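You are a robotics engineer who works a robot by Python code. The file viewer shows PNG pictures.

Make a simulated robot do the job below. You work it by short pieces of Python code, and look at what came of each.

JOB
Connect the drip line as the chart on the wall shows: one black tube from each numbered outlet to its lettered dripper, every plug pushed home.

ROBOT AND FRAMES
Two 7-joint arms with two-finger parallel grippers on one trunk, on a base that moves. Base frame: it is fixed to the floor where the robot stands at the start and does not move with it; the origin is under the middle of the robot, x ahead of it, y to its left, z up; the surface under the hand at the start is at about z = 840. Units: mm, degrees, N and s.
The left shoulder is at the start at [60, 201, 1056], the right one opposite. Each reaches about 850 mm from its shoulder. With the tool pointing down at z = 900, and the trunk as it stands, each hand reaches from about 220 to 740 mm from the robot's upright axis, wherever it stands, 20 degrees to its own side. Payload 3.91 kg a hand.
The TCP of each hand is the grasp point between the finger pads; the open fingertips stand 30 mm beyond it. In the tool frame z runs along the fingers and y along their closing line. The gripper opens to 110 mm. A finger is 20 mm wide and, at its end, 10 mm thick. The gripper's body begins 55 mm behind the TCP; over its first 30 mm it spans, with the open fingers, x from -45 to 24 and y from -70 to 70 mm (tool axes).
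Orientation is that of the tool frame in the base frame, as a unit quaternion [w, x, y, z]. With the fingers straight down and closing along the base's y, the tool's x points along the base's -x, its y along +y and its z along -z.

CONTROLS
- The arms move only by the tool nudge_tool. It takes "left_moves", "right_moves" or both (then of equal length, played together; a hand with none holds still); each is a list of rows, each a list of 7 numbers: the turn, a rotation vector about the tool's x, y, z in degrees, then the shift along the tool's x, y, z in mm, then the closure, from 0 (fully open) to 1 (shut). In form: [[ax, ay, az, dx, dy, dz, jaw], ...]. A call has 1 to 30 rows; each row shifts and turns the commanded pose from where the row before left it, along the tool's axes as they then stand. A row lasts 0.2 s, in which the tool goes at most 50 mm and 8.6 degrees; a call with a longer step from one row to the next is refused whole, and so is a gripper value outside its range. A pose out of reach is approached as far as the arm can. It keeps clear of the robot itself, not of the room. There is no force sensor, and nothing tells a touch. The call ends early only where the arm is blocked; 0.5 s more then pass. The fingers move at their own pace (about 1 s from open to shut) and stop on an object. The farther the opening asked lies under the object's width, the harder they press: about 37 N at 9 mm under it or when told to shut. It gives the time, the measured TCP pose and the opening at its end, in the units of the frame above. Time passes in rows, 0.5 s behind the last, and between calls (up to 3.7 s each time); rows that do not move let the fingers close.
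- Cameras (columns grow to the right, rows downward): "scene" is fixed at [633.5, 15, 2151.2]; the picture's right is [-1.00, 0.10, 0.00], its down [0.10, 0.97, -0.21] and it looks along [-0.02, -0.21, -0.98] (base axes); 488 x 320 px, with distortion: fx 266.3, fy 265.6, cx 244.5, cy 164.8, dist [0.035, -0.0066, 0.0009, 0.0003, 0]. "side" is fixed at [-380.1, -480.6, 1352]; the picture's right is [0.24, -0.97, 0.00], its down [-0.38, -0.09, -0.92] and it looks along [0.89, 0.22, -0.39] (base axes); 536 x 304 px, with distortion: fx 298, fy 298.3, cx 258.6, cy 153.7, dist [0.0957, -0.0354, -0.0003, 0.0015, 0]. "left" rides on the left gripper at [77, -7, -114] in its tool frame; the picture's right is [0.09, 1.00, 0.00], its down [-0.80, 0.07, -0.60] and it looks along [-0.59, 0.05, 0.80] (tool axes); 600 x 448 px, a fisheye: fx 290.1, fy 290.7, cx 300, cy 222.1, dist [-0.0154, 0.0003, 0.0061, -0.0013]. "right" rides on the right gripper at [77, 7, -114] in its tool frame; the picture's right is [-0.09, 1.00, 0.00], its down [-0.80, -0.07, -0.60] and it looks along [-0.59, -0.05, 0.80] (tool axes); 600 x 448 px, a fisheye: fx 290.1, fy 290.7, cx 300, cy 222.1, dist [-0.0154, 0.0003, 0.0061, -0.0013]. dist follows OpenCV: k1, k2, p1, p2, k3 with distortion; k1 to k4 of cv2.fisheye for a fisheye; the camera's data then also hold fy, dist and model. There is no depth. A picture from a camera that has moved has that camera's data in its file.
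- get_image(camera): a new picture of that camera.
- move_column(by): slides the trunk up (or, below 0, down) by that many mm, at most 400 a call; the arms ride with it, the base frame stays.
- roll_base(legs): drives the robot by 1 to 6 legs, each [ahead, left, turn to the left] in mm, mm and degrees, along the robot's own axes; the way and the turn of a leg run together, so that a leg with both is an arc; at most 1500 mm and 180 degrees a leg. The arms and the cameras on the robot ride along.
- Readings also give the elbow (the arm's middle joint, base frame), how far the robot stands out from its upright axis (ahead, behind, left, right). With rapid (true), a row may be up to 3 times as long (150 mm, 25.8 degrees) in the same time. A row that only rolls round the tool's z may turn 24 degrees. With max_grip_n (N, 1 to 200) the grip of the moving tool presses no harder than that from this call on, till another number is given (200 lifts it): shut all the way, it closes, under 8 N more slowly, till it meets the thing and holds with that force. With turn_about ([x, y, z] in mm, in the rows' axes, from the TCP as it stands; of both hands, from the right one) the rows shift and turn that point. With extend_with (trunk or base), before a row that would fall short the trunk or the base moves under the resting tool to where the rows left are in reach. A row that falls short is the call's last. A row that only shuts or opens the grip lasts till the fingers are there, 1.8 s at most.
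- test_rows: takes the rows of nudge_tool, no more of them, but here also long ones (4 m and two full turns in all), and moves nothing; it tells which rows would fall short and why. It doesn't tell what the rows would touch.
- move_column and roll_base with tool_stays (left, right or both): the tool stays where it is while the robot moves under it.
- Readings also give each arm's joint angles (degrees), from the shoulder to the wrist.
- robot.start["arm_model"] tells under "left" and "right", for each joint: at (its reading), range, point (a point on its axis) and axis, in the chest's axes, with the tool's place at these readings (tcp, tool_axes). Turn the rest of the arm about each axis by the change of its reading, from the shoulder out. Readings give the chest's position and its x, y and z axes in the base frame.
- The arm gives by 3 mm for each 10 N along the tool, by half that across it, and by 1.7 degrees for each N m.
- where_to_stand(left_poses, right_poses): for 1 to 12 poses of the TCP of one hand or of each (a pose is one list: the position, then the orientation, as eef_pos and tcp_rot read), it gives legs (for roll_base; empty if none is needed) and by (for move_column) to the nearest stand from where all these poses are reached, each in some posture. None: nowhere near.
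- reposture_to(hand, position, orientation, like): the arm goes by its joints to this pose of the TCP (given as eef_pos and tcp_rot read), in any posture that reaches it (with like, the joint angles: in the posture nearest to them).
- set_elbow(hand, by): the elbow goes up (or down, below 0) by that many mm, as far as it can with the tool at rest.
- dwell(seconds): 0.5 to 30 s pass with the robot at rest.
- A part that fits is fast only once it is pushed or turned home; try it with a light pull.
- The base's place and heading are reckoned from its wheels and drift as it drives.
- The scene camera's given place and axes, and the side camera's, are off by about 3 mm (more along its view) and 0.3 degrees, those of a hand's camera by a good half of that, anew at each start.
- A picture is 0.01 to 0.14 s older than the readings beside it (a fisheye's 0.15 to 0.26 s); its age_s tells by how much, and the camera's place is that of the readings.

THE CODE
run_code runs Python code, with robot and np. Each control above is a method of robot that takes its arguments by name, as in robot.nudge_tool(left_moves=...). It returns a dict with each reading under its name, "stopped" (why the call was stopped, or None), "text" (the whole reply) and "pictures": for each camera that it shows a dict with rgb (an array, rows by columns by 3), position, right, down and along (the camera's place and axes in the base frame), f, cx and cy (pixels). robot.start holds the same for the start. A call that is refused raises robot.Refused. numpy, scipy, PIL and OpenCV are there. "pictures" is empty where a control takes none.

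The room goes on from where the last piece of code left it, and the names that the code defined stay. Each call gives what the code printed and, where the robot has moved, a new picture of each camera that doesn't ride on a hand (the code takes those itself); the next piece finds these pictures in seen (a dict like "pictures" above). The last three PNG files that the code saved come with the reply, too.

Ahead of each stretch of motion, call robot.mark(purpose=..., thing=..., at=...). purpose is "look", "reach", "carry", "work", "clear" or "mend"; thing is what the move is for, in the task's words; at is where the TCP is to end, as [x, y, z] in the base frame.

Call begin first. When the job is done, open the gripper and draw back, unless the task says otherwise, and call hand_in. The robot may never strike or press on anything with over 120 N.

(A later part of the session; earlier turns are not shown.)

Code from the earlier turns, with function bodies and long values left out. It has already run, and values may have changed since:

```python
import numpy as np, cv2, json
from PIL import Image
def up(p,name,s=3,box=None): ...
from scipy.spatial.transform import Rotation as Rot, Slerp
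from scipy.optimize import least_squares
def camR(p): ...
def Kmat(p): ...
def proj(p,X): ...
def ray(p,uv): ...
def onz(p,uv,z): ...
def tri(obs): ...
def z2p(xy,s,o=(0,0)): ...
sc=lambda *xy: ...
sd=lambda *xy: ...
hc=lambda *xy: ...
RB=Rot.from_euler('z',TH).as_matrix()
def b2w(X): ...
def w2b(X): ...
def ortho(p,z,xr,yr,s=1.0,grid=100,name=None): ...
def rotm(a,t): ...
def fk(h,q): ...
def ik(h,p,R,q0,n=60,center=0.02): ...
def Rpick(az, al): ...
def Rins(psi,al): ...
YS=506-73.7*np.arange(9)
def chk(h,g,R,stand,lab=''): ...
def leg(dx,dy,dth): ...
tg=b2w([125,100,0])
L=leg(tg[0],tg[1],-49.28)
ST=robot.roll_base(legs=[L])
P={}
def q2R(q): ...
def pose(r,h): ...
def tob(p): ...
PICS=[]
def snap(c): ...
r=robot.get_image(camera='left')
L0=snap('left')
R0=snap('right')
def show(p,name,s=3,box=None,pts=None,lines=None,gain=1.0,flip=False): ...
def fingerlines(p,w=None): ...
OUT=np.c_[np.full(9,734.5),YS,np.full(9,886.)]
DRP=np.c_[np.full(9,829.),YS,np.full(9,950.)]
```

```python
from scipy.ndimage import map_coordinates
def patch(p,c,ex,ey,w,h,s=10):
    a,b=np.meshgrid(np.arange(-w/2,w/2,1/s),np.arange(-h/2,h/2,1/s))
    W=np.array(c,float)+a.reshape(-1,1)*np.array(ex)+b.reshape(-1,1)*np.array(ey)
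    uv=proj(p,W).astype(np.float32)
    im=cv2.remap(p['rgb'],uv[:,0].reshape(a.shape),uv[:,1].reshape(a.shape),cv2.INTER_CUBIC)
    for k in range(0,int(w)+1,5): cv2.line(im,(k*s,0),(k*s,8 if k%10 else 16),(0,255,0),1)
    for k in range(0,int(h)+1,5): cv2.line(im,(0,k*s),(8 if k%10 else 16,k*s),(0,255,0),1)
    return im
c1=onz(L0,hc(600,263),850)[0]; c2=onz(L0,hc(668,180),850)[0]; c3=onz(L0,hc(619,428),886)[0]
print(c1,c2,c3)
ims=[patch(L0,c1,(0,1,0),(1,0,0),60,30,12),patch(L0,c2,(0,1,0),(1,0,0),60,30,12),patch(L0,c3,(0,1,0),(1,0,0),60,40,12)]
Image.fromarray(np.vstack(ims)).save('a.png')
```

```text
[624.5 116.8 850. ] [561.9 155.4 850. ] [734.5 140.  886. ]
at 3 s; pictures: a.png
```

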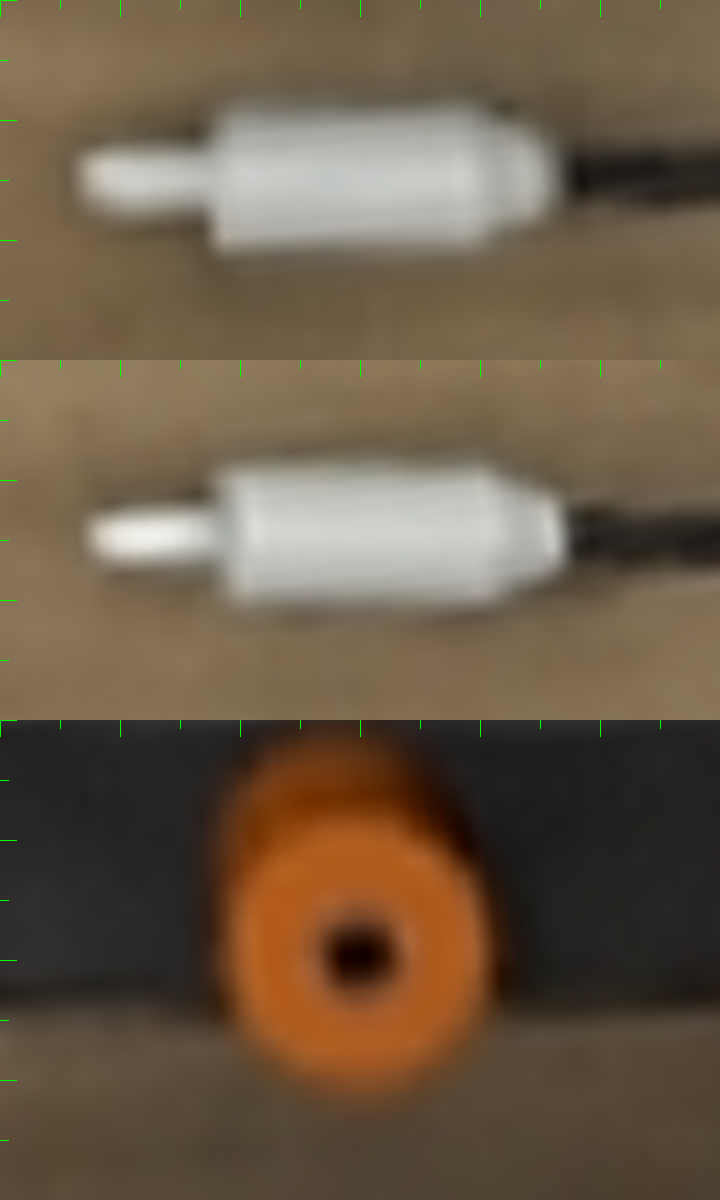

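```python
def outline_rev(p,X,ax,segs,rims):
    # body of revolution: side lines segs=(s0,s1,r,n) and rim arcs rims=(s,r,dirsign)
    ax=np.array(ax,float); v=X-p['position']; n=np.cross(ax,v); n/=np.linalg.norm(n); m=np.cross(n,ax)  # m: away from camera
    A=[];B=[]
    for s0,s1,r,k in segs:
        for s in np.linspace(s0,s1,k):
            for sg in(-1,1): A.append(X+s*ax+sg*r*n); B.append(sg*n)
    for s,r,sg,k,lim in rims:
        side=-np.sign(sg*(ax@v))   # silhouette half of the rim
        for t in np.radians(np.linspace(-lim,lim,k)):
            rad=np.cos(t)*m*side+np.sin(t)*n; tan=-np.sin(t)*m*side+np.cos(t)*n
            P_=X+s*ax+r*rad; nn=np.cross(tan,P_-p['position']); nn/=np.linalg.norm(nn)
            if nn@(rad+sg*ax)<0: nn=-nn
            A.append(P_); B.append(nn)
    return np.array(A),np.array(B)
def cls(c,kind):
    R,Gc,B=c[...,0],c[...,1],c[...,2]
    if kind=='o': return (R>50)&(B<0.33*R)&(Gc>0.33*R)&(Gc<0.68*R)
    if kind=='b': return (B>50)&(R<0.6*B)
    if kind=='w': return (R>85)&(B>0.84*R)&(B<1.08*R)
def edgefit(p,A,B,kind,d0=(0,0),rng=3.0,minn=8,dbg=False):
    im=p['rgb'].astype(float); u=proj(p,A); nn=proj(p,A+0.2*B)-u; nn/=np.linalg.norm(nn,axis=1)[:,None]
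    d=np.array(d0,float); gr=0
    for it in range(4):
        r=rng if it<2 else 2.0
        ts=np.arange(-r,r+.01,0.25)
        U=u[:,None,:]+d+ts[None,:,None]*nn[:,None,:]
        if U[...,0].min()<1 or U[...,1].min()<1 or U[...,0].max()>im.shape[1]-2 or U[...,1].max()>im.shape[0]-2: return None
        C=np.stack([map_coordinates(im[...,k],[U[...,1],U[...,0]],order=1) for k in range(3)],-1)
        off=np.full(len(A),np.nan)
        for i in range(len(A)):
            ci=C[i,:3].mean(0); co=C[i,-3:].mean(0); dv=ci-co
            if not cls(ci,kind) or np.linalg.norm(dv)<25: continue
            if kind!='w' and cls(co,kind): continue
            f=(C[i]-co)@dv/(dv@dv); k=np.where((f[:-1]>=.5)&(f[1:]<.5))[0]
            if len(k)!=1: continue
            k=k[0]; off[i]=ts[k]+0.25*(f[k]-.5)/(f[k]-f[k+1])
        ok=~np.isnan(off)
        if ok.sum()<minn: return None
        M=np.c_[nn[ok],np.ones(ok.sum())]
        s=least_squares(lambda x:np.r_[M@x-off[ok],0.7*x[2],0.05*x[:2]],np.zeros(3),loss='soft_l1',f_scale=0.3)
        d=d+s.x[:2]; gr=s.x[2]
    info=np.linalg.eigvalsh(nn[ok].T@nn[ok])
    return dict(d=d,grow=gr,n=int(ok.sum()),N=len(A),rms=float(np.sqrt(np.mean(s.fun[:-3]**2))),info=info[0])
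def blobshift(p,Xc,kind,rad_mm):
    u=proj(p,Xc)[0]; sc_=p['f']/np.linalg.norm(Xc-p['position']); r=int(rad_mm*sc_)+2
    x0,y0=int(u[0])-r,int(u[1])-r
    if x0<0 or y0<0 or x0+2*r>=p['rgb'].shape[1] or y0+2*r>=p['rgb'].shape[0]: return None
    m=cls(p['rgb'][y0:y0+2*r,x0:x0+2*r].astype(float),kind).astype(np.uint8)
    n,lab,st,ce=cv2.connectedComponentsWithStats(m)
    if n<2: return None
    k=1+np.argmax(st[1:,4]); return ce[k]+[x0,y0]-u
def fit_socket(p,X,kind,d0=(0,0)):
    X=np.array(X,float); A,B=outline_rev(p,X,(0,0,1),[(-7,-1,11,4)],[(0,11,1,15,80)])
    r=edgefit(p,A,B,kind,d0)
    if r is None or r['n']<0.6*r['N'] or r['info']<2.5 or r['rms']>0.45: return None
    r['uv']=proj(p,X)[0]+r['d']; return r
def fit_plug(p,X,ax,d0=None):
    X=np.array(X,float); ax=np.array(ax,float)
    if d0 is None:
        d0=blobshift(p,X-11*ax,'w',24)
        if d0 is None: return None
    A,B=outline_rev(p,X,ax,[(-20,-2,6,7),(3,8,2.5,3)],[(-28,4,-1,3,35)])
    # shoulder flanks and round tip
    v=X-p['position']; v/=np.linalg.norm(v); n=np.cross(ax,v); n/=np.linalg.norm(n); t=np.cross(v,n); t*=np.sign(t@ax)
    for a in np.radians([-35,0,35]):
        nn=np.cos(a)*t+np.sin(a)*n; A=np.vstack([A,X+8.5*ax+2.5*nn]); B=np.vstack([B,nn])
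    r=edgefit(p,A,B,'w',d0,rng=2.5)
    if r is None or r['n']<0.6*r['N'] or r['info']<1.5 or r['rms']>0.5: return None
    r['uv']=proj(p,X)[0]+r['d']; return r
TUB={1:(685,350,-95),2:(648,272,-172),3:(625,560,116),4:(600,343,-100),5:(562,600,155),6:(501,247,-202),7:(478,366,-82),8:(472,890,442),9:(670,898,452)}
PL={}
for t,(x,a,b) in TUB.items():
    PL[(t,'L')]=np.array([x,a+12,850.]); PL[(t,'R')]=np.array([x,b-12,850.])
PAX={'L':np.array([0,1,0.]),'R':np.array([0,-1,0.])}
for p in (L0,R0):
    for k,X in PL.items():
        r=fit_plug(p,X,PAX[k[1]])
        if r: print(p['cam'],k,onz(p,r['uv'],850)[0],r['d'],'%.2f %d %.2f'%(r['grow'],r['n'],r['rms']))
    for nm,S,kind in(('o',OUT,'o'),('d',DRP,'b')):
        for i in range(9):
            r=fit_socket(p,S[i],kind)
            if r: print(p['cam'],nm,i+1,onz(p,r['uv'],S[i][2])[0],r['d'],'%.2f %d %.2f'%(r['grow'],r['n'],r['rms']))
```

```text
left (1, 'L') [682.5 367.1 850. ] [ 3.  -0.9] -0.46 21 0.17
left (1, 'R') [ 685.8 -104.6  850. ] [1.4 0.5] -0.55 26 0.26
left (2, 'L') [645.1 290.4 850. ] [ 4.2 -1.1] -0.53 26 0.23
left (2, 'R') [ 647.5 -180.8  850. ] [ 1.5 -0.4] -0.53 26 0.27
left (3, 'L') [622.  577.3 850. ] [ 2.1 -0.9] -0.46 19 0.20
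left (3, 'R') [624.5 105.  850. ] [ 0.8 -0.3] -0.39 26 0.27
left (4, 'L') [597.4 358.4 850. ] [ 2.2 -1.2] -0.54 25 0.19
left (4, 'R') [ 599.5 -113.1  850. ] [-0.6 -0.3] -0.57 26 0.25
left (5, 'L') [559.6 617.4 850. ] [ 1.8 -0.5] -0.43 19 0.18
left (5, 'R') [561.5 144.1 850. ] [ 0.9 -0.3] -0.47 26 0.13
left (6, 'L') [499.1 260.2 850. ] [ 1.  -1.1] -0.57 26 0.15
left (6, 'R') [ 499.9 -210.4  850. ] [ 1.6 -1.1] -0.57 26 0.27
left (7, 'L') [475.3 385.1 850. ] [ 3.9 -0.3] -0.53 21 0.15
left (7, 'R') [477.9 -87.2 850. ] [ 4.4 -0.7] -0.54 26 0.19
left (8, 'R') [468.8 434.6 850. ] [ 2.4 -0.9] -0.43 26 0.21
left (9, 'R') [666.5 443.2 850. ] [ 2.  -1.5] -0.47 26 0.15
left o 1 [732.6 510.3 886. ] [ 1.9 -0.7] -0.21 23 0.16
left o 2 [732.8 436.1 886. ] [ 2.  -0.7] -0.23 23 0.12
left o 5 [733.6 213.7 886. ] [ 1.7 -0.4] -0.14 23 0.11
left o 6 [734.  139.8 886. ] [ 1.6 -0.1] -0.16 23 0.07
left o 7 [734.6  65.8 886. ] [1.4 0.2] -0.21 23 0.11
left o 8 [734.7  -8.2 886. ] [1.1 0.2] -0.18 23 0.09
left d 1 [828.2 511.8 950. ] [ 2.2 -0.4] -0.19 23 0.16
right (2, 'L') [644.5 295.8 850. ] [ 3.5 -1.2] -0.23 19 0.28
right (2, 'R') [ 647.4 -177.6  850. ] [ 3.8 -0.5] -0.21 26 0.23
right (3, 'R') [624.2 106.3 850. ] [ 1.  -0.4] -0.28 26 0.33
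right (4, 'L') [596.7 364.1 850. ] [ 2.4 -1. ] -0.26 19 0.30
right (4, 'R') [ 599.3 -110.3  850. ] [ 1.  -0.4] -0.22 26 0.17
right (5, 'R') [561.1 145.7 850. ] [ 1.1 -0.3] -0.23 26 0.25
right (6, 'L') [498.1 266.1 850. ] [ 2.3 -0.8] -0.23 19 0.24
right (6, 'R') [ 499.6 -207.1  850. ] [ 4.6 -1.1] -0.29 26 0.16
right (7, 'R') [477.5 -84.9 850. ] [ 5.6 -0. ] -0.25 26 0.18
right (9, 'R') [665.7 444.7 850. ] [ 1.4 -1.5] -0.15 25 0.36
right o 4 [733.2 292.1 886. ] [ 2.1 -0.6] -0.05 23 0.07
right o 5 [733.6 217.9 886. ] [ 2.2 -0.5] -0.05 23 0.11
right o 6 [734.1 143.8 886. ] [ 2.3 -0.3] -0.06 23 0.11
right o 7 [734.5  69.7 886. ] [ 2.4 -0.2] -0.06 23 0.10
right d 2 [827.6 442.7 950. ] [ 2.3 -0.9] 0.02 23 0.17
right d 3 [827.9 366.6 950. ] [ 2.  -0.8] 0.01 23 0.11
right d 4 [829.  293.5 950. ] [ 2.3 -0.5] -0.14 23 0.05
right d 5 [829.7 218.9 950. ] [ 2.2 -0.2] -0.11 23 0.16
right d 6 [830.2 145.1 950. ] [ 2.5 -0. ] -0.08 23 0.11
at 3 s; pictures: none, as the robot has not moved
```

```python
from scipy.ndimage import gaussian_filter1d
H=('left','right')
CMD={}
def sync(h=None):
    for k in ([h] if h else H):
        p,R=pose(ST,k); CMD[k]=[p,R,CMD[k][2] if k in CMD else 0.0]
sync()
def jw(mm): return float(np.clip(1-mm/110.,0,1))
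def St(al,back=20.5,hh=5.7):
    a=np.radians(al); return np.array([-10,0,30.])+hh*np.array([np.cos(a),0,-np.sin(a)])+back*np.array([np.sin(a),0,np.cos(a)])
def W(S,R,st,j=None): return (np.array(S,float)-R@st,R,j)
def plan(wl=None,wr=None,speed=1.0,round_=0.12,about=np.array([0,0,30.]),minrows=2):
    wps={'left':wl,'right':wr}; n=max(len(w) for w in wps.values() if w)
    K={}
    for h in H:
        if not wps[h]: continue
        w=list(wps[h]); k=[tuple(CMD[h])]
        for i in range(n):
            x=w[i] if i<len(w) else None
            if x is None: x=k[-1]
            k.append((x[0],x[1],k[-1][2] if x[2] is None else x[2]))
        K[h]=k
    dur=[max(max(np.linalg.norm((K[h][i+1][0]+K[h][i+1][1]@about)-(K[h][i][0]+K[h][i][1]@about))/45,np.degrees(Rot.from_matrix(K[h][i][1].T@K[h][i+1][1]).magnitude())/7.8,0.05) for h in K) for i in range(n)]
    T=np.r_[0,np.cumsum(dur)]; M=600; tt=np.linspace(0,T[-1],M); D={}
    for h in K:
        X=np.array([k[0]+k[1]@about for k in K[h]]); X=np.c_[[np.interp(tt,T,X[:,i]) for i in range(3)]].T
        Q=Slerp(T,Rot.from_matrix([k[1] for k in K[h]]))(np.clip(tt,0,T[-1])).as_quat()
        for i in range(1,M):
            if Q[i]@Q[i-1]<0: Q[i]*=-1
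        Z=np.c_[X,Q]
        if n>1:
            sg=min(round_*T[-1],0.9,0.4*max(min(dur),0.5))/T[-1]*M; pad=min(int(4*sg)+1,M-2)
            Zp=np.vstack([2*Z[0]-Z[pad:0:-1],Z,2*Z[-1]-Z[-2:-pad-2:-1]]); Z=gaussian_filter1d(Zp,sg,axis=0,mode='nearest')[pad:-pad]
        D[h]=(Z,np.interp(tt,T,[k[2] for k in K[h]]))
    N=max(minrows,int(np.ceil(T[-1]/speed))+1)
    while True:
        v=np.ones(N); 
        if N>=4: v[0]=v[-1]=0.45
        if N>=8: v[1]=v[-2]=0.85
        s=np.cumsum(v)/v.sum()*T[-1]; rows={}; good=True; PP={}
        for h in K:
            Z,J=D[h]; Zs=np.c_[[np.interp(s,tt,Z[:,i]) for i in range(7)]].T; Js=np.interp(s,tt,J)
            p,R=CMD[h][0],CMD[h][1]; rr=[]; PP[h]=[]
            for i in range(N):
                R2=Rot.from_quat(Zs[i,3:]).as_matrix(); p2=Zs[i,:3]-R2@about
                if i==N-1: p2,R2=K[h][-1][0],K[h][-1][1]
                a=np.degrees(Rot.from_matrix(R.T@R2).as_rotvec()); d=R.T@(p2-p)
                if np.linalg.norm(a)>8.5 or np.linalg.norm(d)>49.5: good=False
                rr.append([*map(float,a),*map(float,d),float(Js[i])]); p,R=p2,R2; PP[h].append((p,R,float(Js[i])))
            rows[h]=rr
        if good: return rows,PP
        N+=1
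def chest(r=None):
    r=r or ST; return w2b(r['chest position']),RB.T@np.array(r['chest axes']).T
def simul(PP,q0=None,every=3):
    c,Rc=chest(); out={}
    for h in PP:
        q=np.array((q0 or {}).get(h,ST[h+'_joint angles']),float); Q=[]
        for i,(p,R,j) in enumerate(PP[h]):
            q,e,pts=ik(h,Rc.T@(p-c),Rc.T@R,q,n=12,center=0.01); Q.append(q)
            if e>2 or i%every==every-1 or i==len(PP[h])-1: print(h,i,np.round(q),'e%.0f'%e,'wrist',np.round(Rc@pts[5]+c))
        out[h]=q
    return out
def test(rows):
    r=robot.test_rows(**{h+'_moves':v[:30] for h,v in rows.items()}); return r['text']
def report():
    for h in H:
        p,R=pose(ST,h); print(h,'tcp',p,'meas-cmd',np.round(p-CMD[h][0],1),'rot',np.round(np.degrees(Rot.from_matrix(R@CMD[h][1].T).as_rotvec()),1),'open',ST[h+'_opening'],'q',ST[h+'_joint angles'])
    print('chest',chest()[0],'t',ST['clock'])
def run(pl,quiet=False,**kw):
    global ST
    rows,PP=pl; N=len(next(iter(rows.values())))
    cuts=[0,N] if N<=30 else list(np.linspace(0,N,int(np.ceil(N/30))+1).astype(int))
    for a,b in zip(cuts[:-1],cuts[1:]):
        ST=robot.nudge_tool(**{h+'_moves':v[a:b] for h,v in rows.items()},**kw)
        for h in rows: CMD[h]=list(PP[h][b-1])
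        if ST['stopped']:
            print('STOPPED',ST['stopped']); print(ST['text']); report(); sync(); raise RuntimeError('stopped')
    if not quiet: report()
def mark(purpose,thing,p): robot.mark(purpose=purpose,thing=thing,at=[float(round(v,1)) for v in b2w(p)])
AL=60; st=St(AL); print(st)
PL[(1,'L')]=np.array([683,366.,850]); PL[(1,'R')]=np.array([686,-105.,850])
up_=lambda z:np.array([0,0,z*1.0])
wl=[W(PL[(1,'L')]+up_(65),Rpick(90,AL),st,jw(26))]; wr=[W(PL[(1,'R')]+up_(65),Rpick(-90,AL),st,jw(26))]
pl=plan(wl,wr); print(len(pl[0]['left'])); simul(pl[1]); print(test(pl[0]))
```

```text
[10.6  0.  35.3]
14
left 2 [-31.  35.  -2.  77. -19.  84.  18.] e0 wrist [ 610.  137. 1288.]
left 5 [-24.  39.  -2.  76. -26.  85.  -6.] e0 wrist [ 645.  164. 1242.]
left 8 [-19.  44.  -3.  76. -34.  82. -29.] e0 wrist [ 669.  191. 1192.]
left 11 [-15.  47.  -5.  78. -44.  75. -49.] e0 wrist [ 681.  221. 1140.]
left 13 [-13.  49.  -6.  79. -48.  71. -57.] e0 wrist [ 683.  237. 1118.]
right 2 [ 15.  12.  17.  85. -28.  89. -12.] e0 wrist [ 567. -207. 1334.]
right 5 [  7.  23.  17.  85. -37.  87. -20.] e0 wrist [ 616. -137. 1275.]
right 8 [ -1.  35.  15.  82. -46.  85. -30.] e0 wrist [ 653.  -68. 1211.]
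right 11 [ -7.  48.  11.  78. -53.  82. -43.] e0 wrist [ 678.   -2. 1146.]
right 13 [-10.  53.   9.  75. -55.  80. -49.] e0 wrist [ 686.   24. 1118.]
every row is in reach
at 3 s; pictures: scene, side
```

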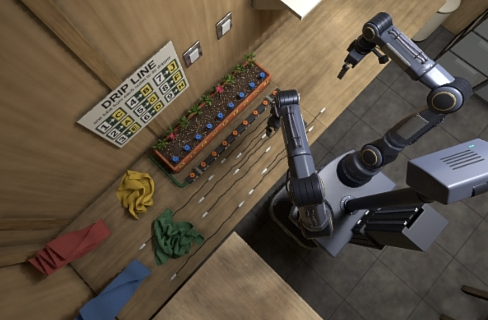

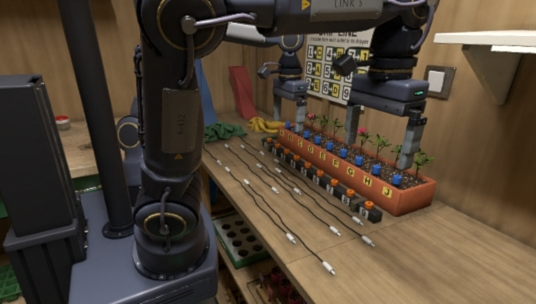

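```python
mark('reach','black tube for outlet 9 to dripper H',wl[-1][0])
run(pl)
L1=snap('left'); R1=snap('right')
for p in (L1,R1): print((p['position']-p['tp'])@p['tR'])
show(L1,'a.png',2,None,np.vstack([OUT,DRP]),fingerlines(L1),1.2)
show(R1,'b.png',2,None,np.vstack([OUT,DRP]),fingerlines(R1),1.2)
```

```text
left tcp [682.5 339.  940.8] meas-cmd [-0.5 -0.1  0.5] rot [0.1 0.1 0. ] open 26.1 q [-10.9, 47.8, -1.5, 79.8, -51.2, 72.6, -54.9]
right tcp [685.5 -78.5 942.4] meas-cmd [-0.5 -0.4  2.1] rot [ 0.1  0.1 -0. ] open 26.0 q [-3.4, 53.5, 20.8, 75.7, -63.0, 85.5, -45.7]
chest [ 132.8  103.  1055.1] t 6.6
[  77.9   -7.6 -113.3]
[  75.4    6.1 -113.6]
at 7 s; pictures: scene, side, a.png, b.png
```

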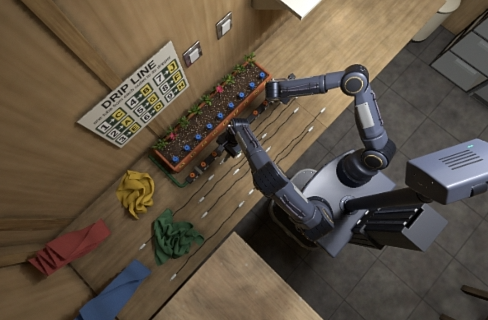

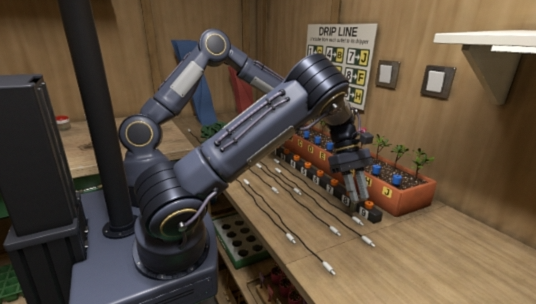

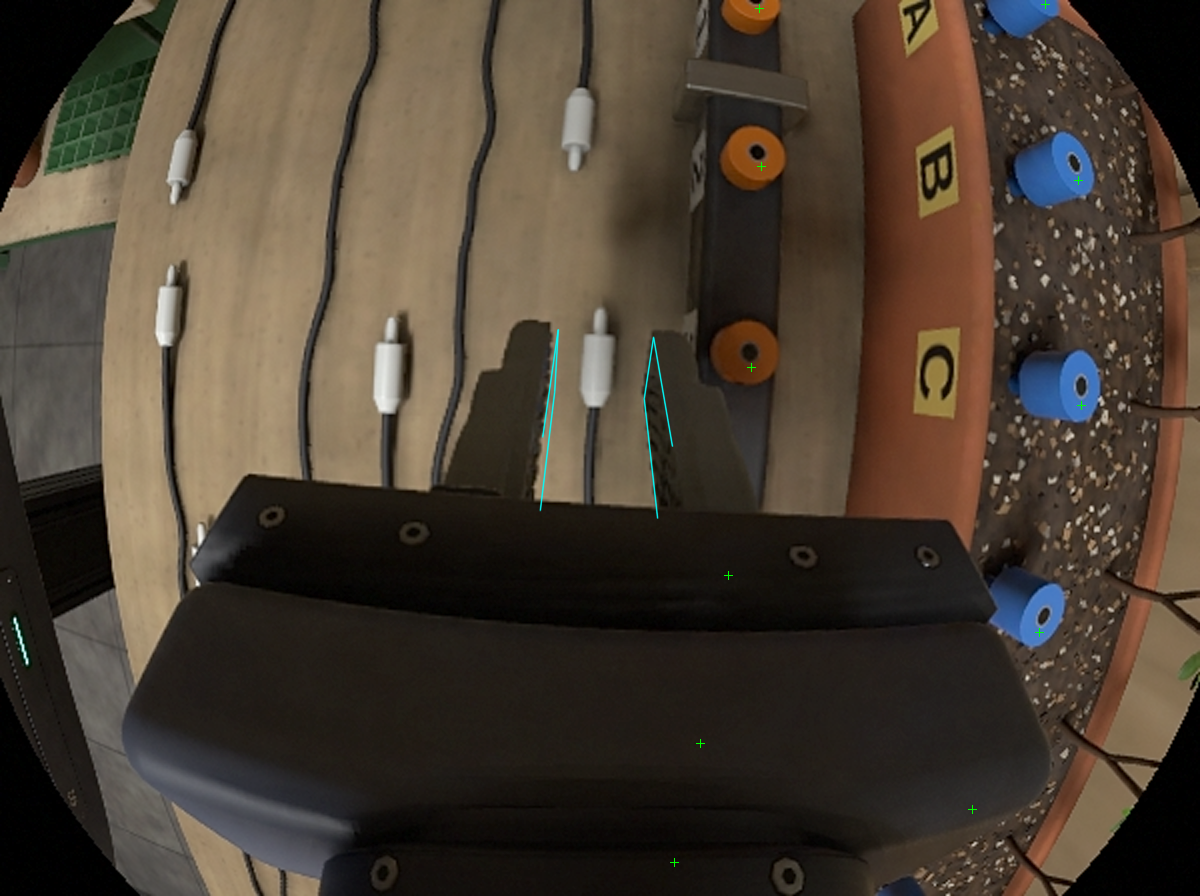

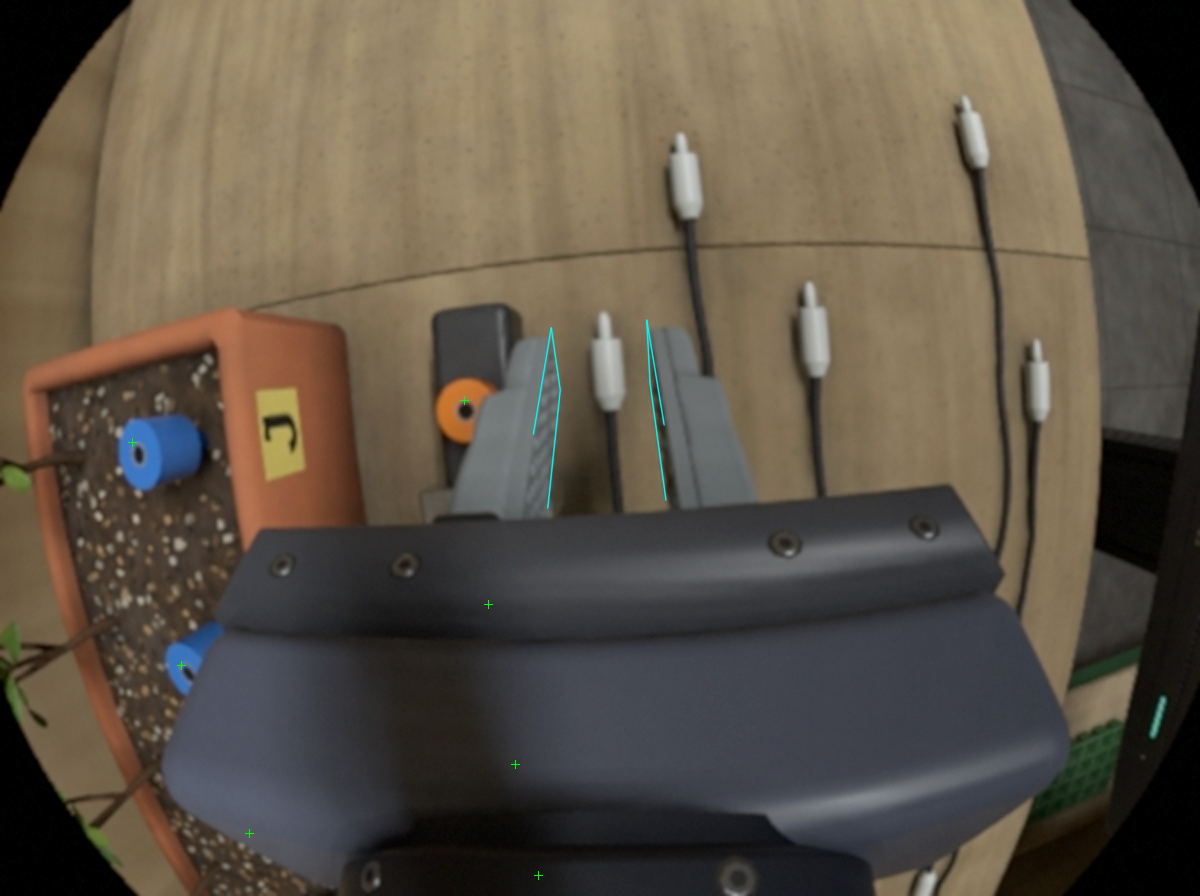

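```python
MT0={'left':np.array([77,-7,-114.]),'right':np.array([77,7,-114.])}
def orth(R):
    U,S,Vt=np.linalg.svd(R); return U@Vt
MR0={'left':orth(camR(L0)@L0['tR']+camR(L1)@L1['tR']).T,'right':orth(camR(R0)@R0['tR']+camR(R1)@R1['tR']).T}  # camera axes as columns in tool
MNT={h:np.zeros(6) for h in H}
def prior(p,cmd=None):
    h=p['cam']; Rp=camR(p).T@MR0[h].T; tp=p['position']-Rp@MT0[h]
    ps=[tp,p['tp']]; Rs=[Rp,p['tR']]
    if cmd is not None and np.linalg.norm(cmd[0]-(tp+p['tp'])/2)<2.2: ps.append(cmd[0]); Rs.append(cmd[1])
    p['tp0']=np.mean(ps,0); p['tR0']=orth(sum(Rs)); p['dx']=np.zeros(6); p['obs']={}; p['raw']=(tp,p['tp'].copy()); p['cmd']=cmd
    setcam(p)
def camof(h,tp0,tR0,dx,m):
    tR=Rot.from_rotvec(np.radians(dx[3:])).as_matrix()@tR0; tp=tp0+dx[:3]
    Rc=tR@Rot.from_rotvec(np.radians(m[3:])).as_matrix()@MR0[h]
    return tp,tR,tp+tR@(MT0[h]+m[:3]),Rc
def setcam(p,dx=None,m=None):
    tp,tR,c,Rc=camof(p['cam'],p['tp0'],p['tR0'],p['dx'] if dx is None else dx,MNT[p['cam']] if m is None else m)
    p['tp'],p['tR'],p['position']=tp,tR,c; p['right'],p['down'],p['along']=Rc.T
    return p
def camR(p): return np.array([p['right'],p['down'],p['along']],float)
for p in (L0,R0): prior(p)
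prior(L1,CMD['left']); prior(R1,CMD['right'])
ROW=np.array([733.8,214.,0.25,74.,95.,0.,886.,950.,850.])  # x,y of outlet5, yaw, pitch, dripper dx, dy, z outlet, z dripper, z plug
def rowpts(r):
    a=np.radians(r[2]); ey=np.array([-np.sin(a),np.cos(a),0]); ex=np.array([np.cos(a),np.sin(a),0])
    O=np.array([r[0],r[1],r[6]])+np.outer(4-np.arange(9),ey)*r[3]
    return O,O+ex*r[4]+ey*r[5]+[0,0,r[7]-r[6]],ex,ey
OUT,DRP,EX,EY=rowpts(ROW)
for k in PL:
    r=fit_plug(L0,PL[k],PAX[k[1]])
    if r: PL[k]=onz(L0,r['uv'],850)[0]
GONE=set()
def detect(p,plugs=True,d0s=((0,0),)):
    ob={}
    for nm,S,kind in(('o',OUT,'o'),('d',DRP,'b')):
        for i in range(9):
            if (S[i]-p['position'])@p['along']<20: continue
            for d0 in d0s:
                r=fit_socket(p,S[i],kind,d0)
                if r: ob[(nm,i)]=r['uv']; break
    if plugs:
        for k,X in PL.items():
            if k in GONE or (X-p['position'])@p['along']<20: continue
            r=fit_plug(p,X,EY*(1 if k[1]=='L' else -1))
            if r and np.linalg.norm(r['d'])<9: ob[k]=r['uv']
    p['obs']=ob; return ob
D5=((0,0),(0,4),(0,-4),(4,0),(-4,0))
for p in (L0,R0,L1,R1): print(list(detect(p,d0s=D5).keys()))
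SCR={'left':hc(*np.array([(272,517),(413,533),(803,557),(928,556),(384,874),(787,877)]).T[None][0].T[None][0:1][0][:0]) if False else z2p(np.array([(272,516),(413,533),(803,557),(928,556),(384,873),(787,877)]),2),
     'right':z2p(np.array([(282,565),(405,565),(785,544),(925,527),(370,877),(737,879)]),2)}
SCP=np.array([24,52,-62, 24,27,-62, 30,14,-105.])
def BA(pics,verbose=True):
    global ROW,OUT,DRP,EX,EY,SCP
    keys=sorted({k for p in pics for k in p['obs'] if k[0] not in('o','d','h')}); nk=len(keys)
    x0=np.r_[ROW,MNT['left'],MNT['right'],SCP,np.array([PL[k][:2] for k in keys]).ravel(),np.array([p['dx'] for p in pics]).ravel()]
    def f(x,det=False):
        O,D,_,_=rowpts(x[:9]); m={'left':x[9:15],'right':x[15:21]}; s=x[21:30].reshape(3,3); pk=x[30:30+2*nk].reshape(-1,2); dx=x[30+2*nk:].reshape(-1,6)
        res=[]; info=[]
        for p,d in zip(pics,dx):
            q=setcam(dict(p),d,m[p['cam']]); ks=[k for k in p['obs'] if k[0]!='h']
            if ks:
                X=np.array([O[k[1]] if k[0]=='o' else D[k[1]] if k[0]=='d' else np.r_[pk[keys.index(k)],x[8]] for k in ks])
                e=proj(q,X)-np.array([p['obs'][k] for k in ks]); res.append((e/0.3).ravel()); info.append((p['id'],ks,e))
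            res.append(np.r_[d[:3]/0.6,d[3:]/0.08])
        SX=np.array([s[0]*[1,-1,1],s[1]*[1,-1,1],s[1],s[0],s[2]*[1,-1,1],s[2]])
        for h,p in(('left',L0),('right',R0)):
            q=dict(p); q['tp0']=np.zeros(3); q['tR0']=np.eye(3); setcam(q,np.zeros(6),m[h])
            e=proj(q,SX)-SCR[h]; res.append((e/0.5).ravel()); info.append((h,['screw']*6,e))
            res.append(np.r_[m[h][:3]/1.8,m[h][3:]/0.25])
        res.append((s[:2,0]-24)/1.0); res.append((s[2,0:1]-30)/8)
        return info if det else np.concatenate(res)
    s=least_squares(f,x0,loss='soft_l1',f_scale=1.5,x_scale='jac'); x=s.x
    ROW=x[:9]; MNT['left']=x[9:15]; MNT['right']=x[15:21]; SCP=x[21:30]; OUT,DRP,EX,EY=rowpts(ROW)
    for k,v in zip(keys,x[30:30+2*nk].reshape(-1,2)): PL[k]=np.r_[v,ROW[8]]
    for k in PL: PL[k][2]=ROW[8]
    for p,d in zip(pics,x[30+2*nk:].reshape(-1,6)): p['dx']=d; setcam(p)
    sd_=np.sqrt(np.diag(np.linalg.pinv(s.jac.T@s.jac)))
    with np.printoptions(precision=2):
        print('ROW',ROW,'\n sd',sd_[:9]); print('ML',MNT['left'],sd_[9:15]); print('MR',MNT['right'],sd_[15:21])
        if verbose:
            for p in pics: print(p['id'],p['cam'],p['dx'])
            print([(i,round(float(np.sqrt((e**2).mean())),2),round(float(abs(e).max()),1)) for i,ks,e in f(x,True)]); print('screws',SCP)
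BAP=[L0,R0,L1,R1]; BA(BAP)
for p in BAP: detect(p)
BA(BAP)
print(PL[(1,'L')],PL[(1,'R')])
a=show(L1,None,6,(230,130,400,270),np.vstack([OUT,DRP,list(PL.values())]),fingerlines(L1),1.4)
b=show(R1,None,6,(210,130,380,270),np.vstack([OUT,DRP,list(PL.values())]),fingerlines(R1),1.2)
Image.fromarray(np.hstack([a,b])).save('a.png')
```

```text
[('o', 0), ('o', 1), ('o', 4), ('o', 5), ('o', 6), ('o', 7), ('d', 0), (1, 'L'), (1, 'R'), (2, 'L'), (2, 'R'), (3, 'L'), (3, 'R'), (4, 'L'), (4, 'R'), (5, 'L'), (5, 'R'), (6, 'L'), (6, 'R'), (7, 'L'), (7, 'R'), (8, 'R'), (9, 'R')]
[('o', 3), ('o', 4), ('o', 5), ('o', 6), ('d', 1), ('d', 2), ('d', 3), ('d', 4), ('d', 5), (2, 'L'), (2, 'R'), (3, 'R'), (4, 'L'), (4, 'R'), (5, 'R'), (6, 'L'), (6, 'R'), (7, 'R'), (9, 'R')]
[('o', 1), ('o', 2), ('d', 1), ('d', 2), ('d', 3), (1, 'L'), (4, 'L'), (7, 'L'), (8, 'R'), (9, 'R')]
[('o', 8), ('d', 7), ('d', 8), (1, 'R'), (2, 'R'), (4, 'R'), (6, 'R'), (7, 'R')]
ROW [736.56 214.76  -0.1   74.34  95.91   0.19 882.5  946.75 846.38] 
 sd [0.59 0.66 0.09 0.16 0.4  0.25 1.4  1.36 1.37]
ML [-0.79  4.52  1.28  0.34 -0.02  0.51] [0.76 0.33 1.12 0.12 0.11 0.1 ]
MR [ 1.16 -0.37  0.94  0.1   0.07  0.41] [0.8  0.23 1.13 0.08 0.11 0.1 ]
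0 left [ 0.39 -1.03 -0.73  0.24 -0.    0.07]
1 right [ 0.17 -0.16  0.17  0.02 -0.02 -0.03]
2 left [-0.31  0.79 -0.03  0.   -0.19 -0.02]
3 right [-0.23  0.25  0.48 -0.02  0.12 -0.08]
[(0, 0.24, 0.8), (1, 0.28, 0.8), (2, 0.17, 0.3), (3, 0.17, 0.4), ('left', 5.7, 10.5), ('right', 0.91, 2.3)]
screws [  23.95   45.81  -63.42   23.77   25.14  -63.37   42.32   11.12 -107.25]
ROW [736.56 214.74  -0.1   74.35  95.92   0.24 882.44 946.63 846.36] 
 sd [0.59 0.65 0.09 0.16 0.4  0.26 1.41 1.36 1.37]
ML [-0.7   4.52  1.31  0.34 -0.03  0.52] [0.76 0.32 1.12 0.11 0.11 0.1 ]
MR [ 1.24 -0.35  0.96  0.11  0.06  0.41] [0.8  0.23 1.13 0.08 0.11 0.1 ]
0 left [ 0.34 -0.97 -0.7   0.23 -0.01  0.07]
1 right [ 0.2  -0.15  0.16  0.02 -0.02 -0.03]
2 left [-0.29  0.78 -0.04  0.   -0.18 -0.02]
3 right [-0.24  0.23  0.5  -0.02  0.12 -0.08]
[(0, 0.25, 0.9), (1, 0.28, 0.8), (2, 0.18, 0.4), (3, 0.18, 0.4), ('left', 5.69, 10.5), ('right', 0.91, 2.3)]
screws [  23.95   45.88  -63.32   23.77   25.18  -63.27   42.33   11.14 -107.21]
[686.1 367.2 846.4] [ 686.5 -104.7  846.4]
at 7 s; pictures: none, as the robot has not moved
```

```python
def BA(pics,verbose=True,scw=0.7):
    global ROW,OUT,DRP,EX,EY,SCP
    keys=sorted({k for p in pics for k in p['obs'] if k[0] not in('o','d','h')}); nk=len(keys)
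    x0=np.r_[ROW,MNT['left'],MNT['right'],SCP[:6],np.array([PL[k][:2] for k in keys]).ravel(),np.array([p['dx'] for p in pics]).ravel()]
    def f(x,det=False):
        O,D,_,_=rowpts(x[:9]); m={'left':x[9:15],'right':x[15:21]}; s=x[21:27].reshape(2,3); pk=x[27:27+2*nk].reshape(-1,2); dx=x[27+2*nk:].reshape(-1,6)
        res=[]; info=[]
        for p,d in zip(pics,dx):
            q=setcam(dict(p),d,m[p['cam']]); ks=[k for k in p['obs'] if k[0]!='h']
            if ks:
                X=np.array([O[k[1]] if k[0]=='o' else D[k[1]] if k[0]=='d' else np.r_[pk[keys.index(k)],x[8]] for k in ks])
                e=proj(q,X)-np.array([p['obs'][k] for k in ks]); res.append((e/0.3).ravel()); info.append((p['id'],ks,e))
            res.append(np.r_[d[:3]/0.6,d[3:]/0.08])
        SX=np.array([s[0]*[1,-1,1],s[1]*[1,-1,1],s[1],s[0]])
        for h,p in(('left',L0),('right',R0)):
            q=dict(p); q['tp0']=np.zeros(3); q['tR0']=np.eye(3); setcam(q,np.zeros(6),m[h])
            e=proj(q,SX)-SCR[h][:4]; res.append((e/scw).ravel()); info.append((h,['screw']*4,e))
            res.append(np.r_[m[h][:3]/1.8,m[h][3:]/0.25])
        res.append((s[:2,0]-24)/1.0)
        return info if det else np.concatenate(res)
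    s=least_squares(f,x0,loss='soft_l1',f_scale=1.5,x_scale='jac'); x=s.x
    ROW=x[:9]; MNT['left']=x[9:15]; MNT['right']=x[15:21]; SCP=x[21:27]; OUT,DRP,EX,EY=rowpts(ROW)
    for k,v in zip(keys,x[27:27+2*nk].reshape(-1,2)): PL[k]=np.r_[v,ROW[8]]
    for k in PL: PL[k][2]=ROW[8]
    for p,d in zip(pics,x[27+2*nk:].reshape(-1,6)): p['dx']=d; setcam(p)
    sd_=np.sqrt(np.diag(np.linalg.pinv(s.jac.T@s.jac)))
    with np.printoptions(precision=2):
        print('ROW',ROW,'\n sd',sd_[:9]); print('ML',MNT['left'],sd_[9:15]); print('MR',MNT['right'],sd_[15:21])
        if verbose:
            for p in pics: print(p['id'],p['cam'],p['dx'])
            print([(i,round(float(np.sqrt((e**2).mean())),2),round(float(abs(e).max()),1)) for i,ks,e in f(x,True)]); print('screws',SCP)
BA(BAP,scw=100); BA(BAP)
print(PL[(1,'L')],PL[(1,'R')])
a=show(L1,None,6,(230,130,400,270),np.vstack([OUT,DRP,list(PL.values())]),fingerlines(L1),1.4)
b=show(R1,None,6,(210,130,380,270),np.vstack([OUT,DRP,list(PL.values())]),fingerlines(R1),1.2)
Image.fromarray(np.hstack([a,b])).save('a.png')
a=show(L0,None,6,(160,140,450,250),None,fingerlines(L0),1.4)
b=show(R0,None,6,(160,140,450,250),None,fingerlines(R0),1.4)
Image.fromarray(np.vstack([a,b])).save('b.png')
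```

```text
ROW [734.95 215.17   0.17  74.34  95.61   0.05 882.91 947.45 846.26] 
 sd [0.78 0.68 0.13 0.19 0.39 0.25 1.69 1.55 1.67]
ML [-0.17  0.37  1.91 -0.06 -0.01  0.1 ] [0.88 0.85 1.35 0.09 0.11 0.13]
MR [ 1.07 -0.69  0.42  0.1  -0.02  0.18] [0.99 0.95 1.24 0.09 0.13 0.12]
0 left [ 0.31  0.27 -0.35  0.02 -0.   -0.01]
1 right [ 0.13 -0.29 -0.16 -0.03 -0.01  0.01]
2 left [-0.23  0.16  0.28 -0.    0.01  0.01]
3 right [-0.2  -0.15  0.22 -0.01  0.   -0.03]
[(0, 0.22, 0.9), (1, 0.26, 0.8), (2, 0.15, 0.3), (3, 0.12, 0.3), ('left', 2.29, 3.8), ('right', 2.23, 3.6)]
screws [ 24.    46.08 -63.14  24.    25.27 -63.2 ]
ROW [735.04 214.83   0.18  74.32  95.57   0.03 883.08 947.65 846.53] 
 sd [0.55 0.54 0.09 0.16 0.37 0.24 1.4  1.34 1.36]
ML [-0.81  0.74  1.2  -0.    0.04  0.07] [0.75 0.22 1.09 0.08 0.1  0.09]
MR [ 1.74 -0.72  0.94  0.13 -0.1   0.16] [0.8  0.22 1.11 0.08 0.11 0.09]
0 left [ 0.15 -0.14 -0.72  0.05 -0.   -0.04]
1 right [ 0.38 -0.37 -0.02 -0.01 -0.03 -0.02]
2 left [-0.39  0.42  0.15 -0.    0.   -0.  ]
3 right [-0.15  0.1   0.5  -0.02  0.02 -0.03]
[(0, 0.22, 1.0), (1, 0.27, 0.9), (2, 0.14, 0.3), (3, 0.13, 0.3), ('left', 0.36, 0.6), ('right', 0.24, 0.4)]
screws [ 24.    46.04 -63.29  23.9   25.28 -63.26]
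[684.  367.1 846.5] [ 686.8 -104.5  846.5]
at 7 s; pictures: b.png
```

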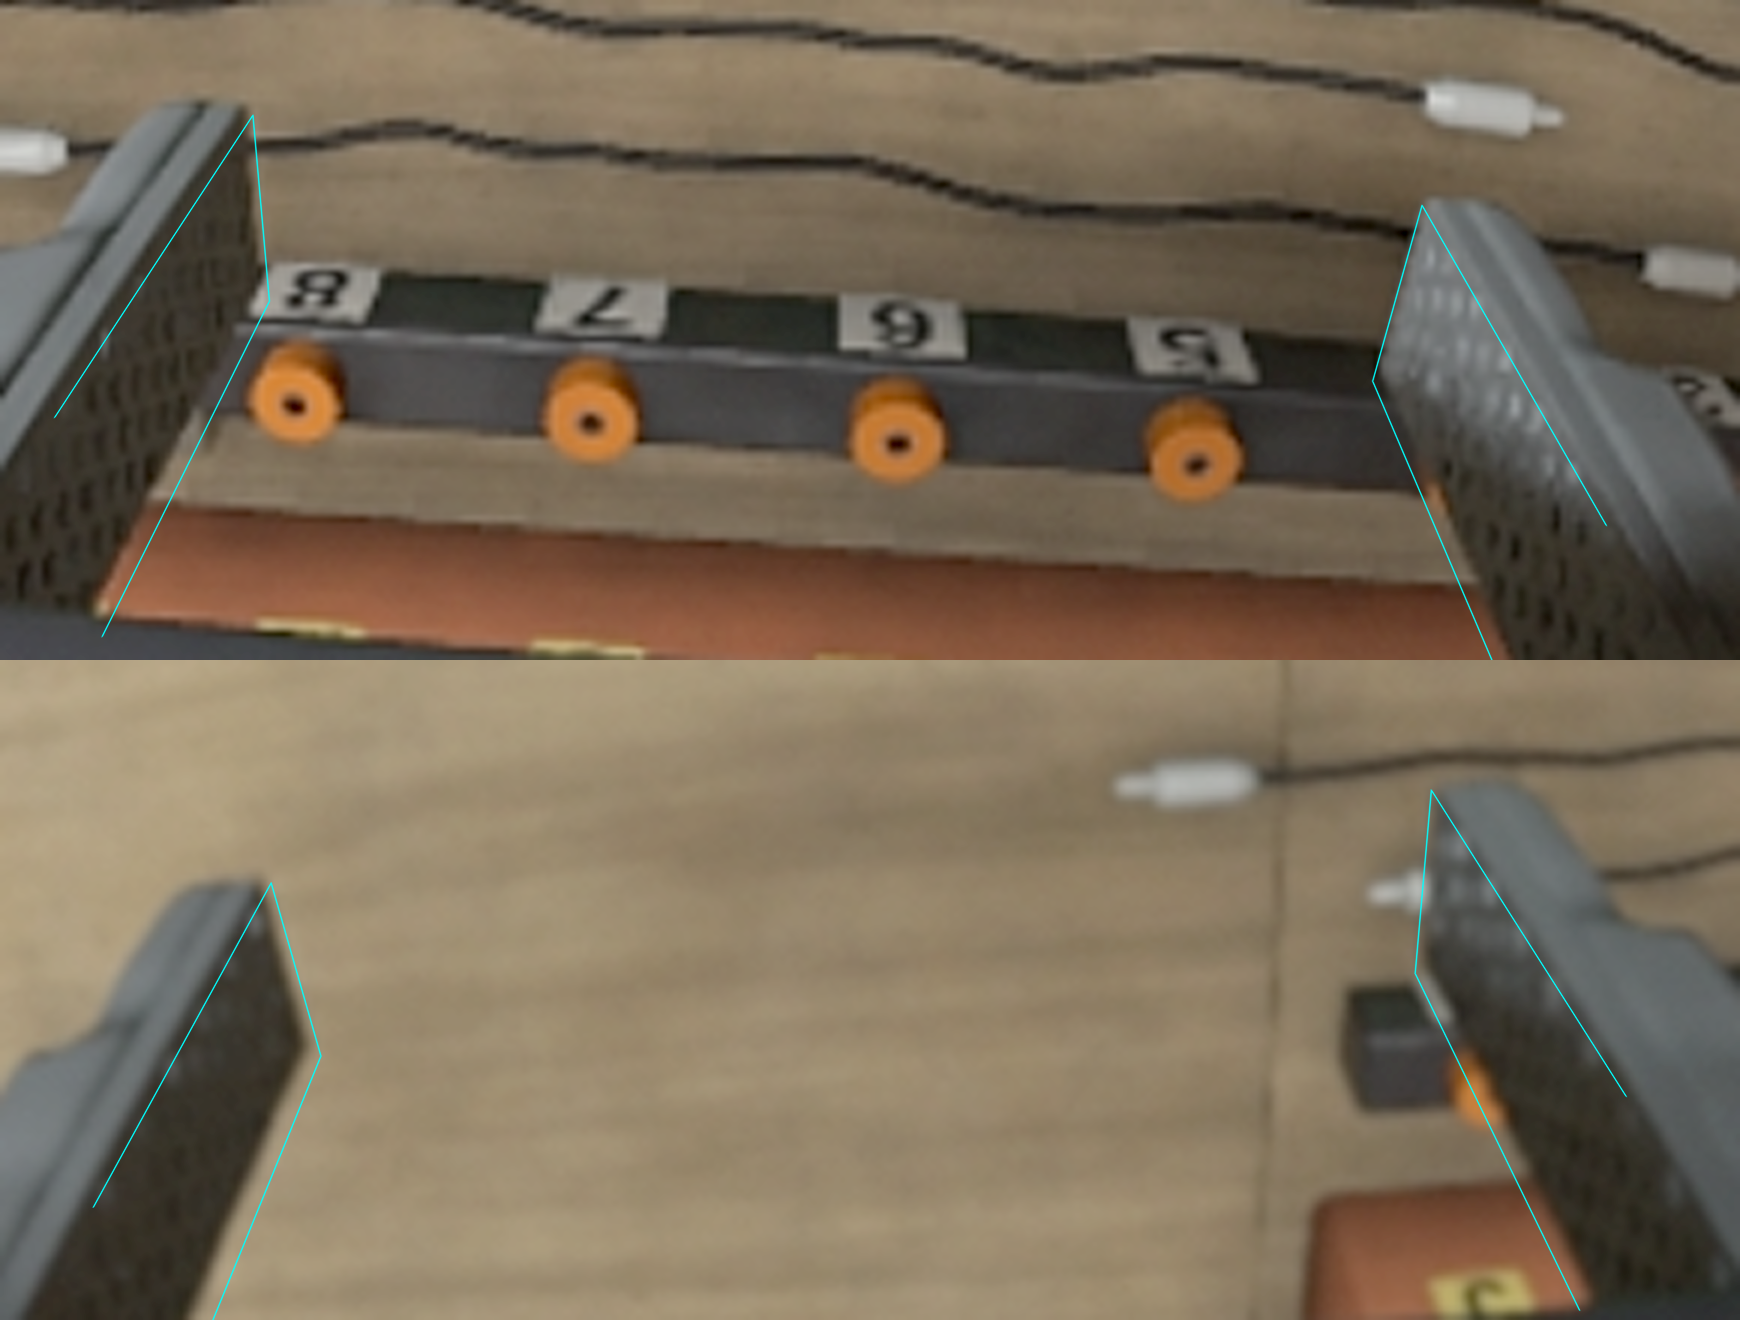

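```python
def look(hs=H,plugs=True,d0s=((0,0),(0,3),(0,-3),(3,0),(-3,0))):
    out=[]
    for h in hs:
        p=snap(h); prior(p,[CMD[h][0].copy(),CMD[h][1].copy()]); detect(p,plugs,d0s); out.append(p); print(h,p['id'],list(p['obs'].keys()))
    return out
wl=[W(PL[(1,'L')],Rpick(90.2,AL),st,jw(21))]; wr=[W(PL[(1,'R')],Rpick(-89.8,AL),st,jw(21))]
mark('reach','plugs of the black tube for outlet 9 to dripper H',wl[-1][0])
run(plan(wl,wr,speed=0.4))
L2,R2=look()
BAP+=[L2,R2]; BA(BAP)
def both(pl_,pr_,name='a.png',box=(215,120,385,270),s=5,pts=None,fl=True,flip=False,lines=None):
    ims=[show(p,None,s,box,np.vstack([OUT,DRP]+([pts] if pts is not None else [])),(fingerlines(p) if fl else [])+(lines or []),1.3,flip) for p in (pl_,pr_)]
    Image.fromarray(np.hstack(ims)).save(name)
both(L2,R2,pts=[PL[(1,'L')],PL[(1,'R')]])
for p,k in((L2,(1,'L')),(R2,(1,'R'))): print((PL[k]-p['tp'])@p['tR'],st)
```

```text
left tcp [681.7 342.  871.3] meas-cmd [-2.4  1.7 -0.5] rot [-0.2  0.  -0.1] open 21.0 q [-8.9, 54.7, -3.2, 80.7, -53.4, 65.4, -50.3]
right tcp [687.2 -76.1 873.8] meas-cmd [0.5 1.5 2. ] rot [ 0.3 -0.2 -0.1] open 20.9 q [-2.6, 59.9, 18.0, 77.0, -65.7, 78.8, -41.0]
chest [ 132.9  103.  1055.1] t 8.8
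left 4 [('o', 1), ('o', 2), (4, 'L'), (6, 'L'), (7, 'L'), (8, 'R')]
right 5 [('o', 8), ('d', 7), (1, 'R'), (2, 'R'), (4, 'R'), (6, 'R'), (7, 'R')]
ROW [735.25 214.91   0.24  74.37  95.68   0.07 882.79 947.35 846.29] 
 sd [0.43 0.4  0.08 0.13 0.34 0.21 1.28 1.28 1.26]
ML [-0.88  0.68  1.43 -0.    0.03  0.01] [0.68 0.21 1.07 0.08 0.09 0.08]
MR [ 1.68 -0.66  1.21  0.17 -0.14  0.17] [0.73 0.21 1.08 0.07 0.1  0.08]
0 left [ 0.21 -0.22 -0.71  0.04 -0.01 -0.05]
1 right [ 0.44 -0.27  0.06  0.   -0.03  0.02]
2 left [-0.31  0.46  0.13  0.    0.01  0.04]
3 right [ 0.26  0.01  0.57 -0.02  0.04 -0.01]
4 left [ 0.17  0.03  0.05 -0.   -0.02 -0.02]
5 right [-1.25  0.03 -0.17  0.01 -0.08 -0.03]
[(0, 0.25, 1.2), (1, 0.28, 0.9), (2, 0.11, 0.2), (3, 0.13, 0.3), (4, 0.12, 0.2), (5, 0.13, 0.3), ('left', 0.31, 0.5), ('right', 0.21, 0.3)]
screws [ 24.    45.97 -63.15  23.82  25.28 -63.05]
[ 9.9  1.1 35.2] [10.6  0.  35.3]
[11.3 -1.1 38.9] [10.6  0.  35.3]
at 9 s; pictures: scene, side, a.png
```

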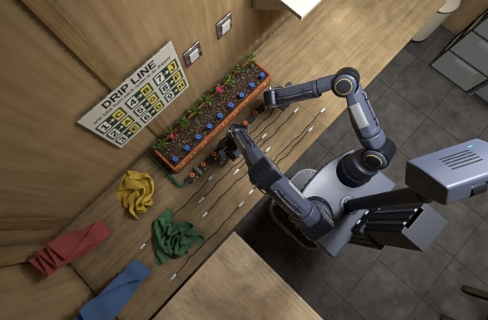

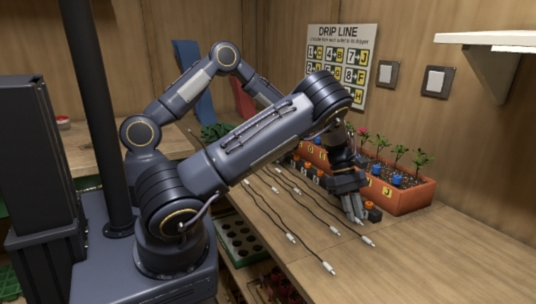

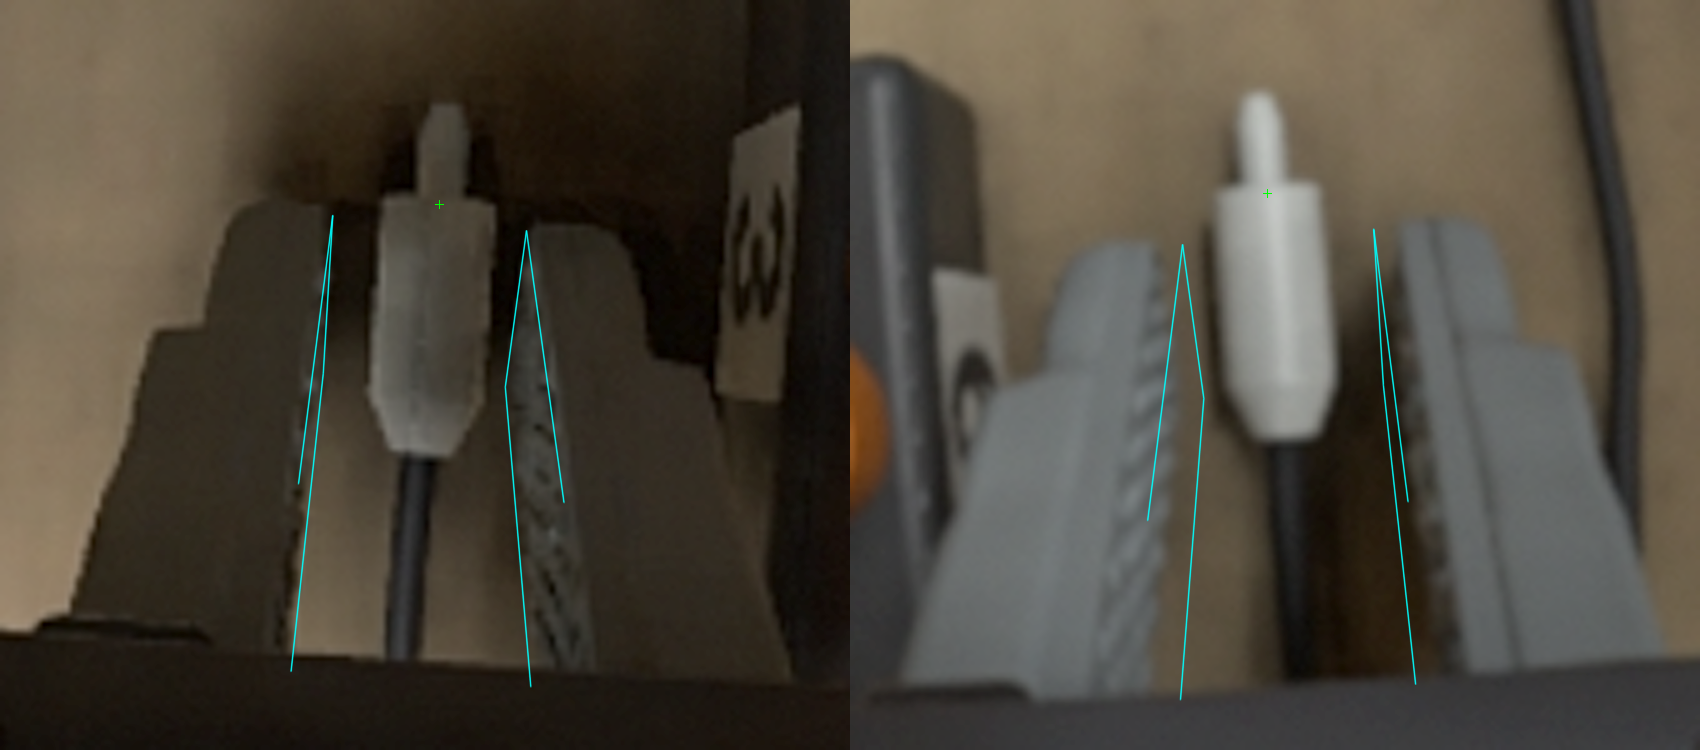

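```python
L3,R3=look()
for a,b in((L2,L3),(R2,R3)):
    print(a['age_s'],b['age_s'],a['raw'][0],b['raw'][0],a['cmd'][0])
    print({k:np.round(b['obs'][k]-a['obs'][k],1) for k in a['obs'] if k in b['obs']})
both(L3,R3,pts=[PL[(1,'L')],PL[(1,'R')]])
```

```text
left 6 [('o', 1), ('o', 2), (4, 'L'), (6, 'L'), (7, 'L'), (8, 'R')]
right 7 [('o', 8), ('d', 7), (1, 'R'), (2, 'R'), (4, 'R'), (6, 'R'), (7, 'R')]
0.159 0.159 [682.9 340.8 872.6] [682.9 340.8 872.6] [684.1 340.3 871.8]
{('o', 1): array([0., 0.]), ('o', 2): array([-0., -0.]), (4, 'L'): array([ 0., -0.]), (6, 'L'): array([-0., -0.]), (7, 'L'): array([-0., -0.]), (8, 'R'): array([0., 0.])}
0.171 0.171 [687.4 -74.8 875.4] [687.4 -74.8 875.4] [686.7 -77.6 871.8]
{('o', 8): array([-0., -0.]), ('d', 7): array([ 0.3, -0.3]), (1, 'R'): array([-0., -0.]), (2, 'R'): array([0. , 0.1]), (4, 'R'): array([ 0., -0.]), (6, 'R'): array([0. , 0.1]), (7, 'R'): array([0., 0.])}
at 9 s; pictures: a.png
```

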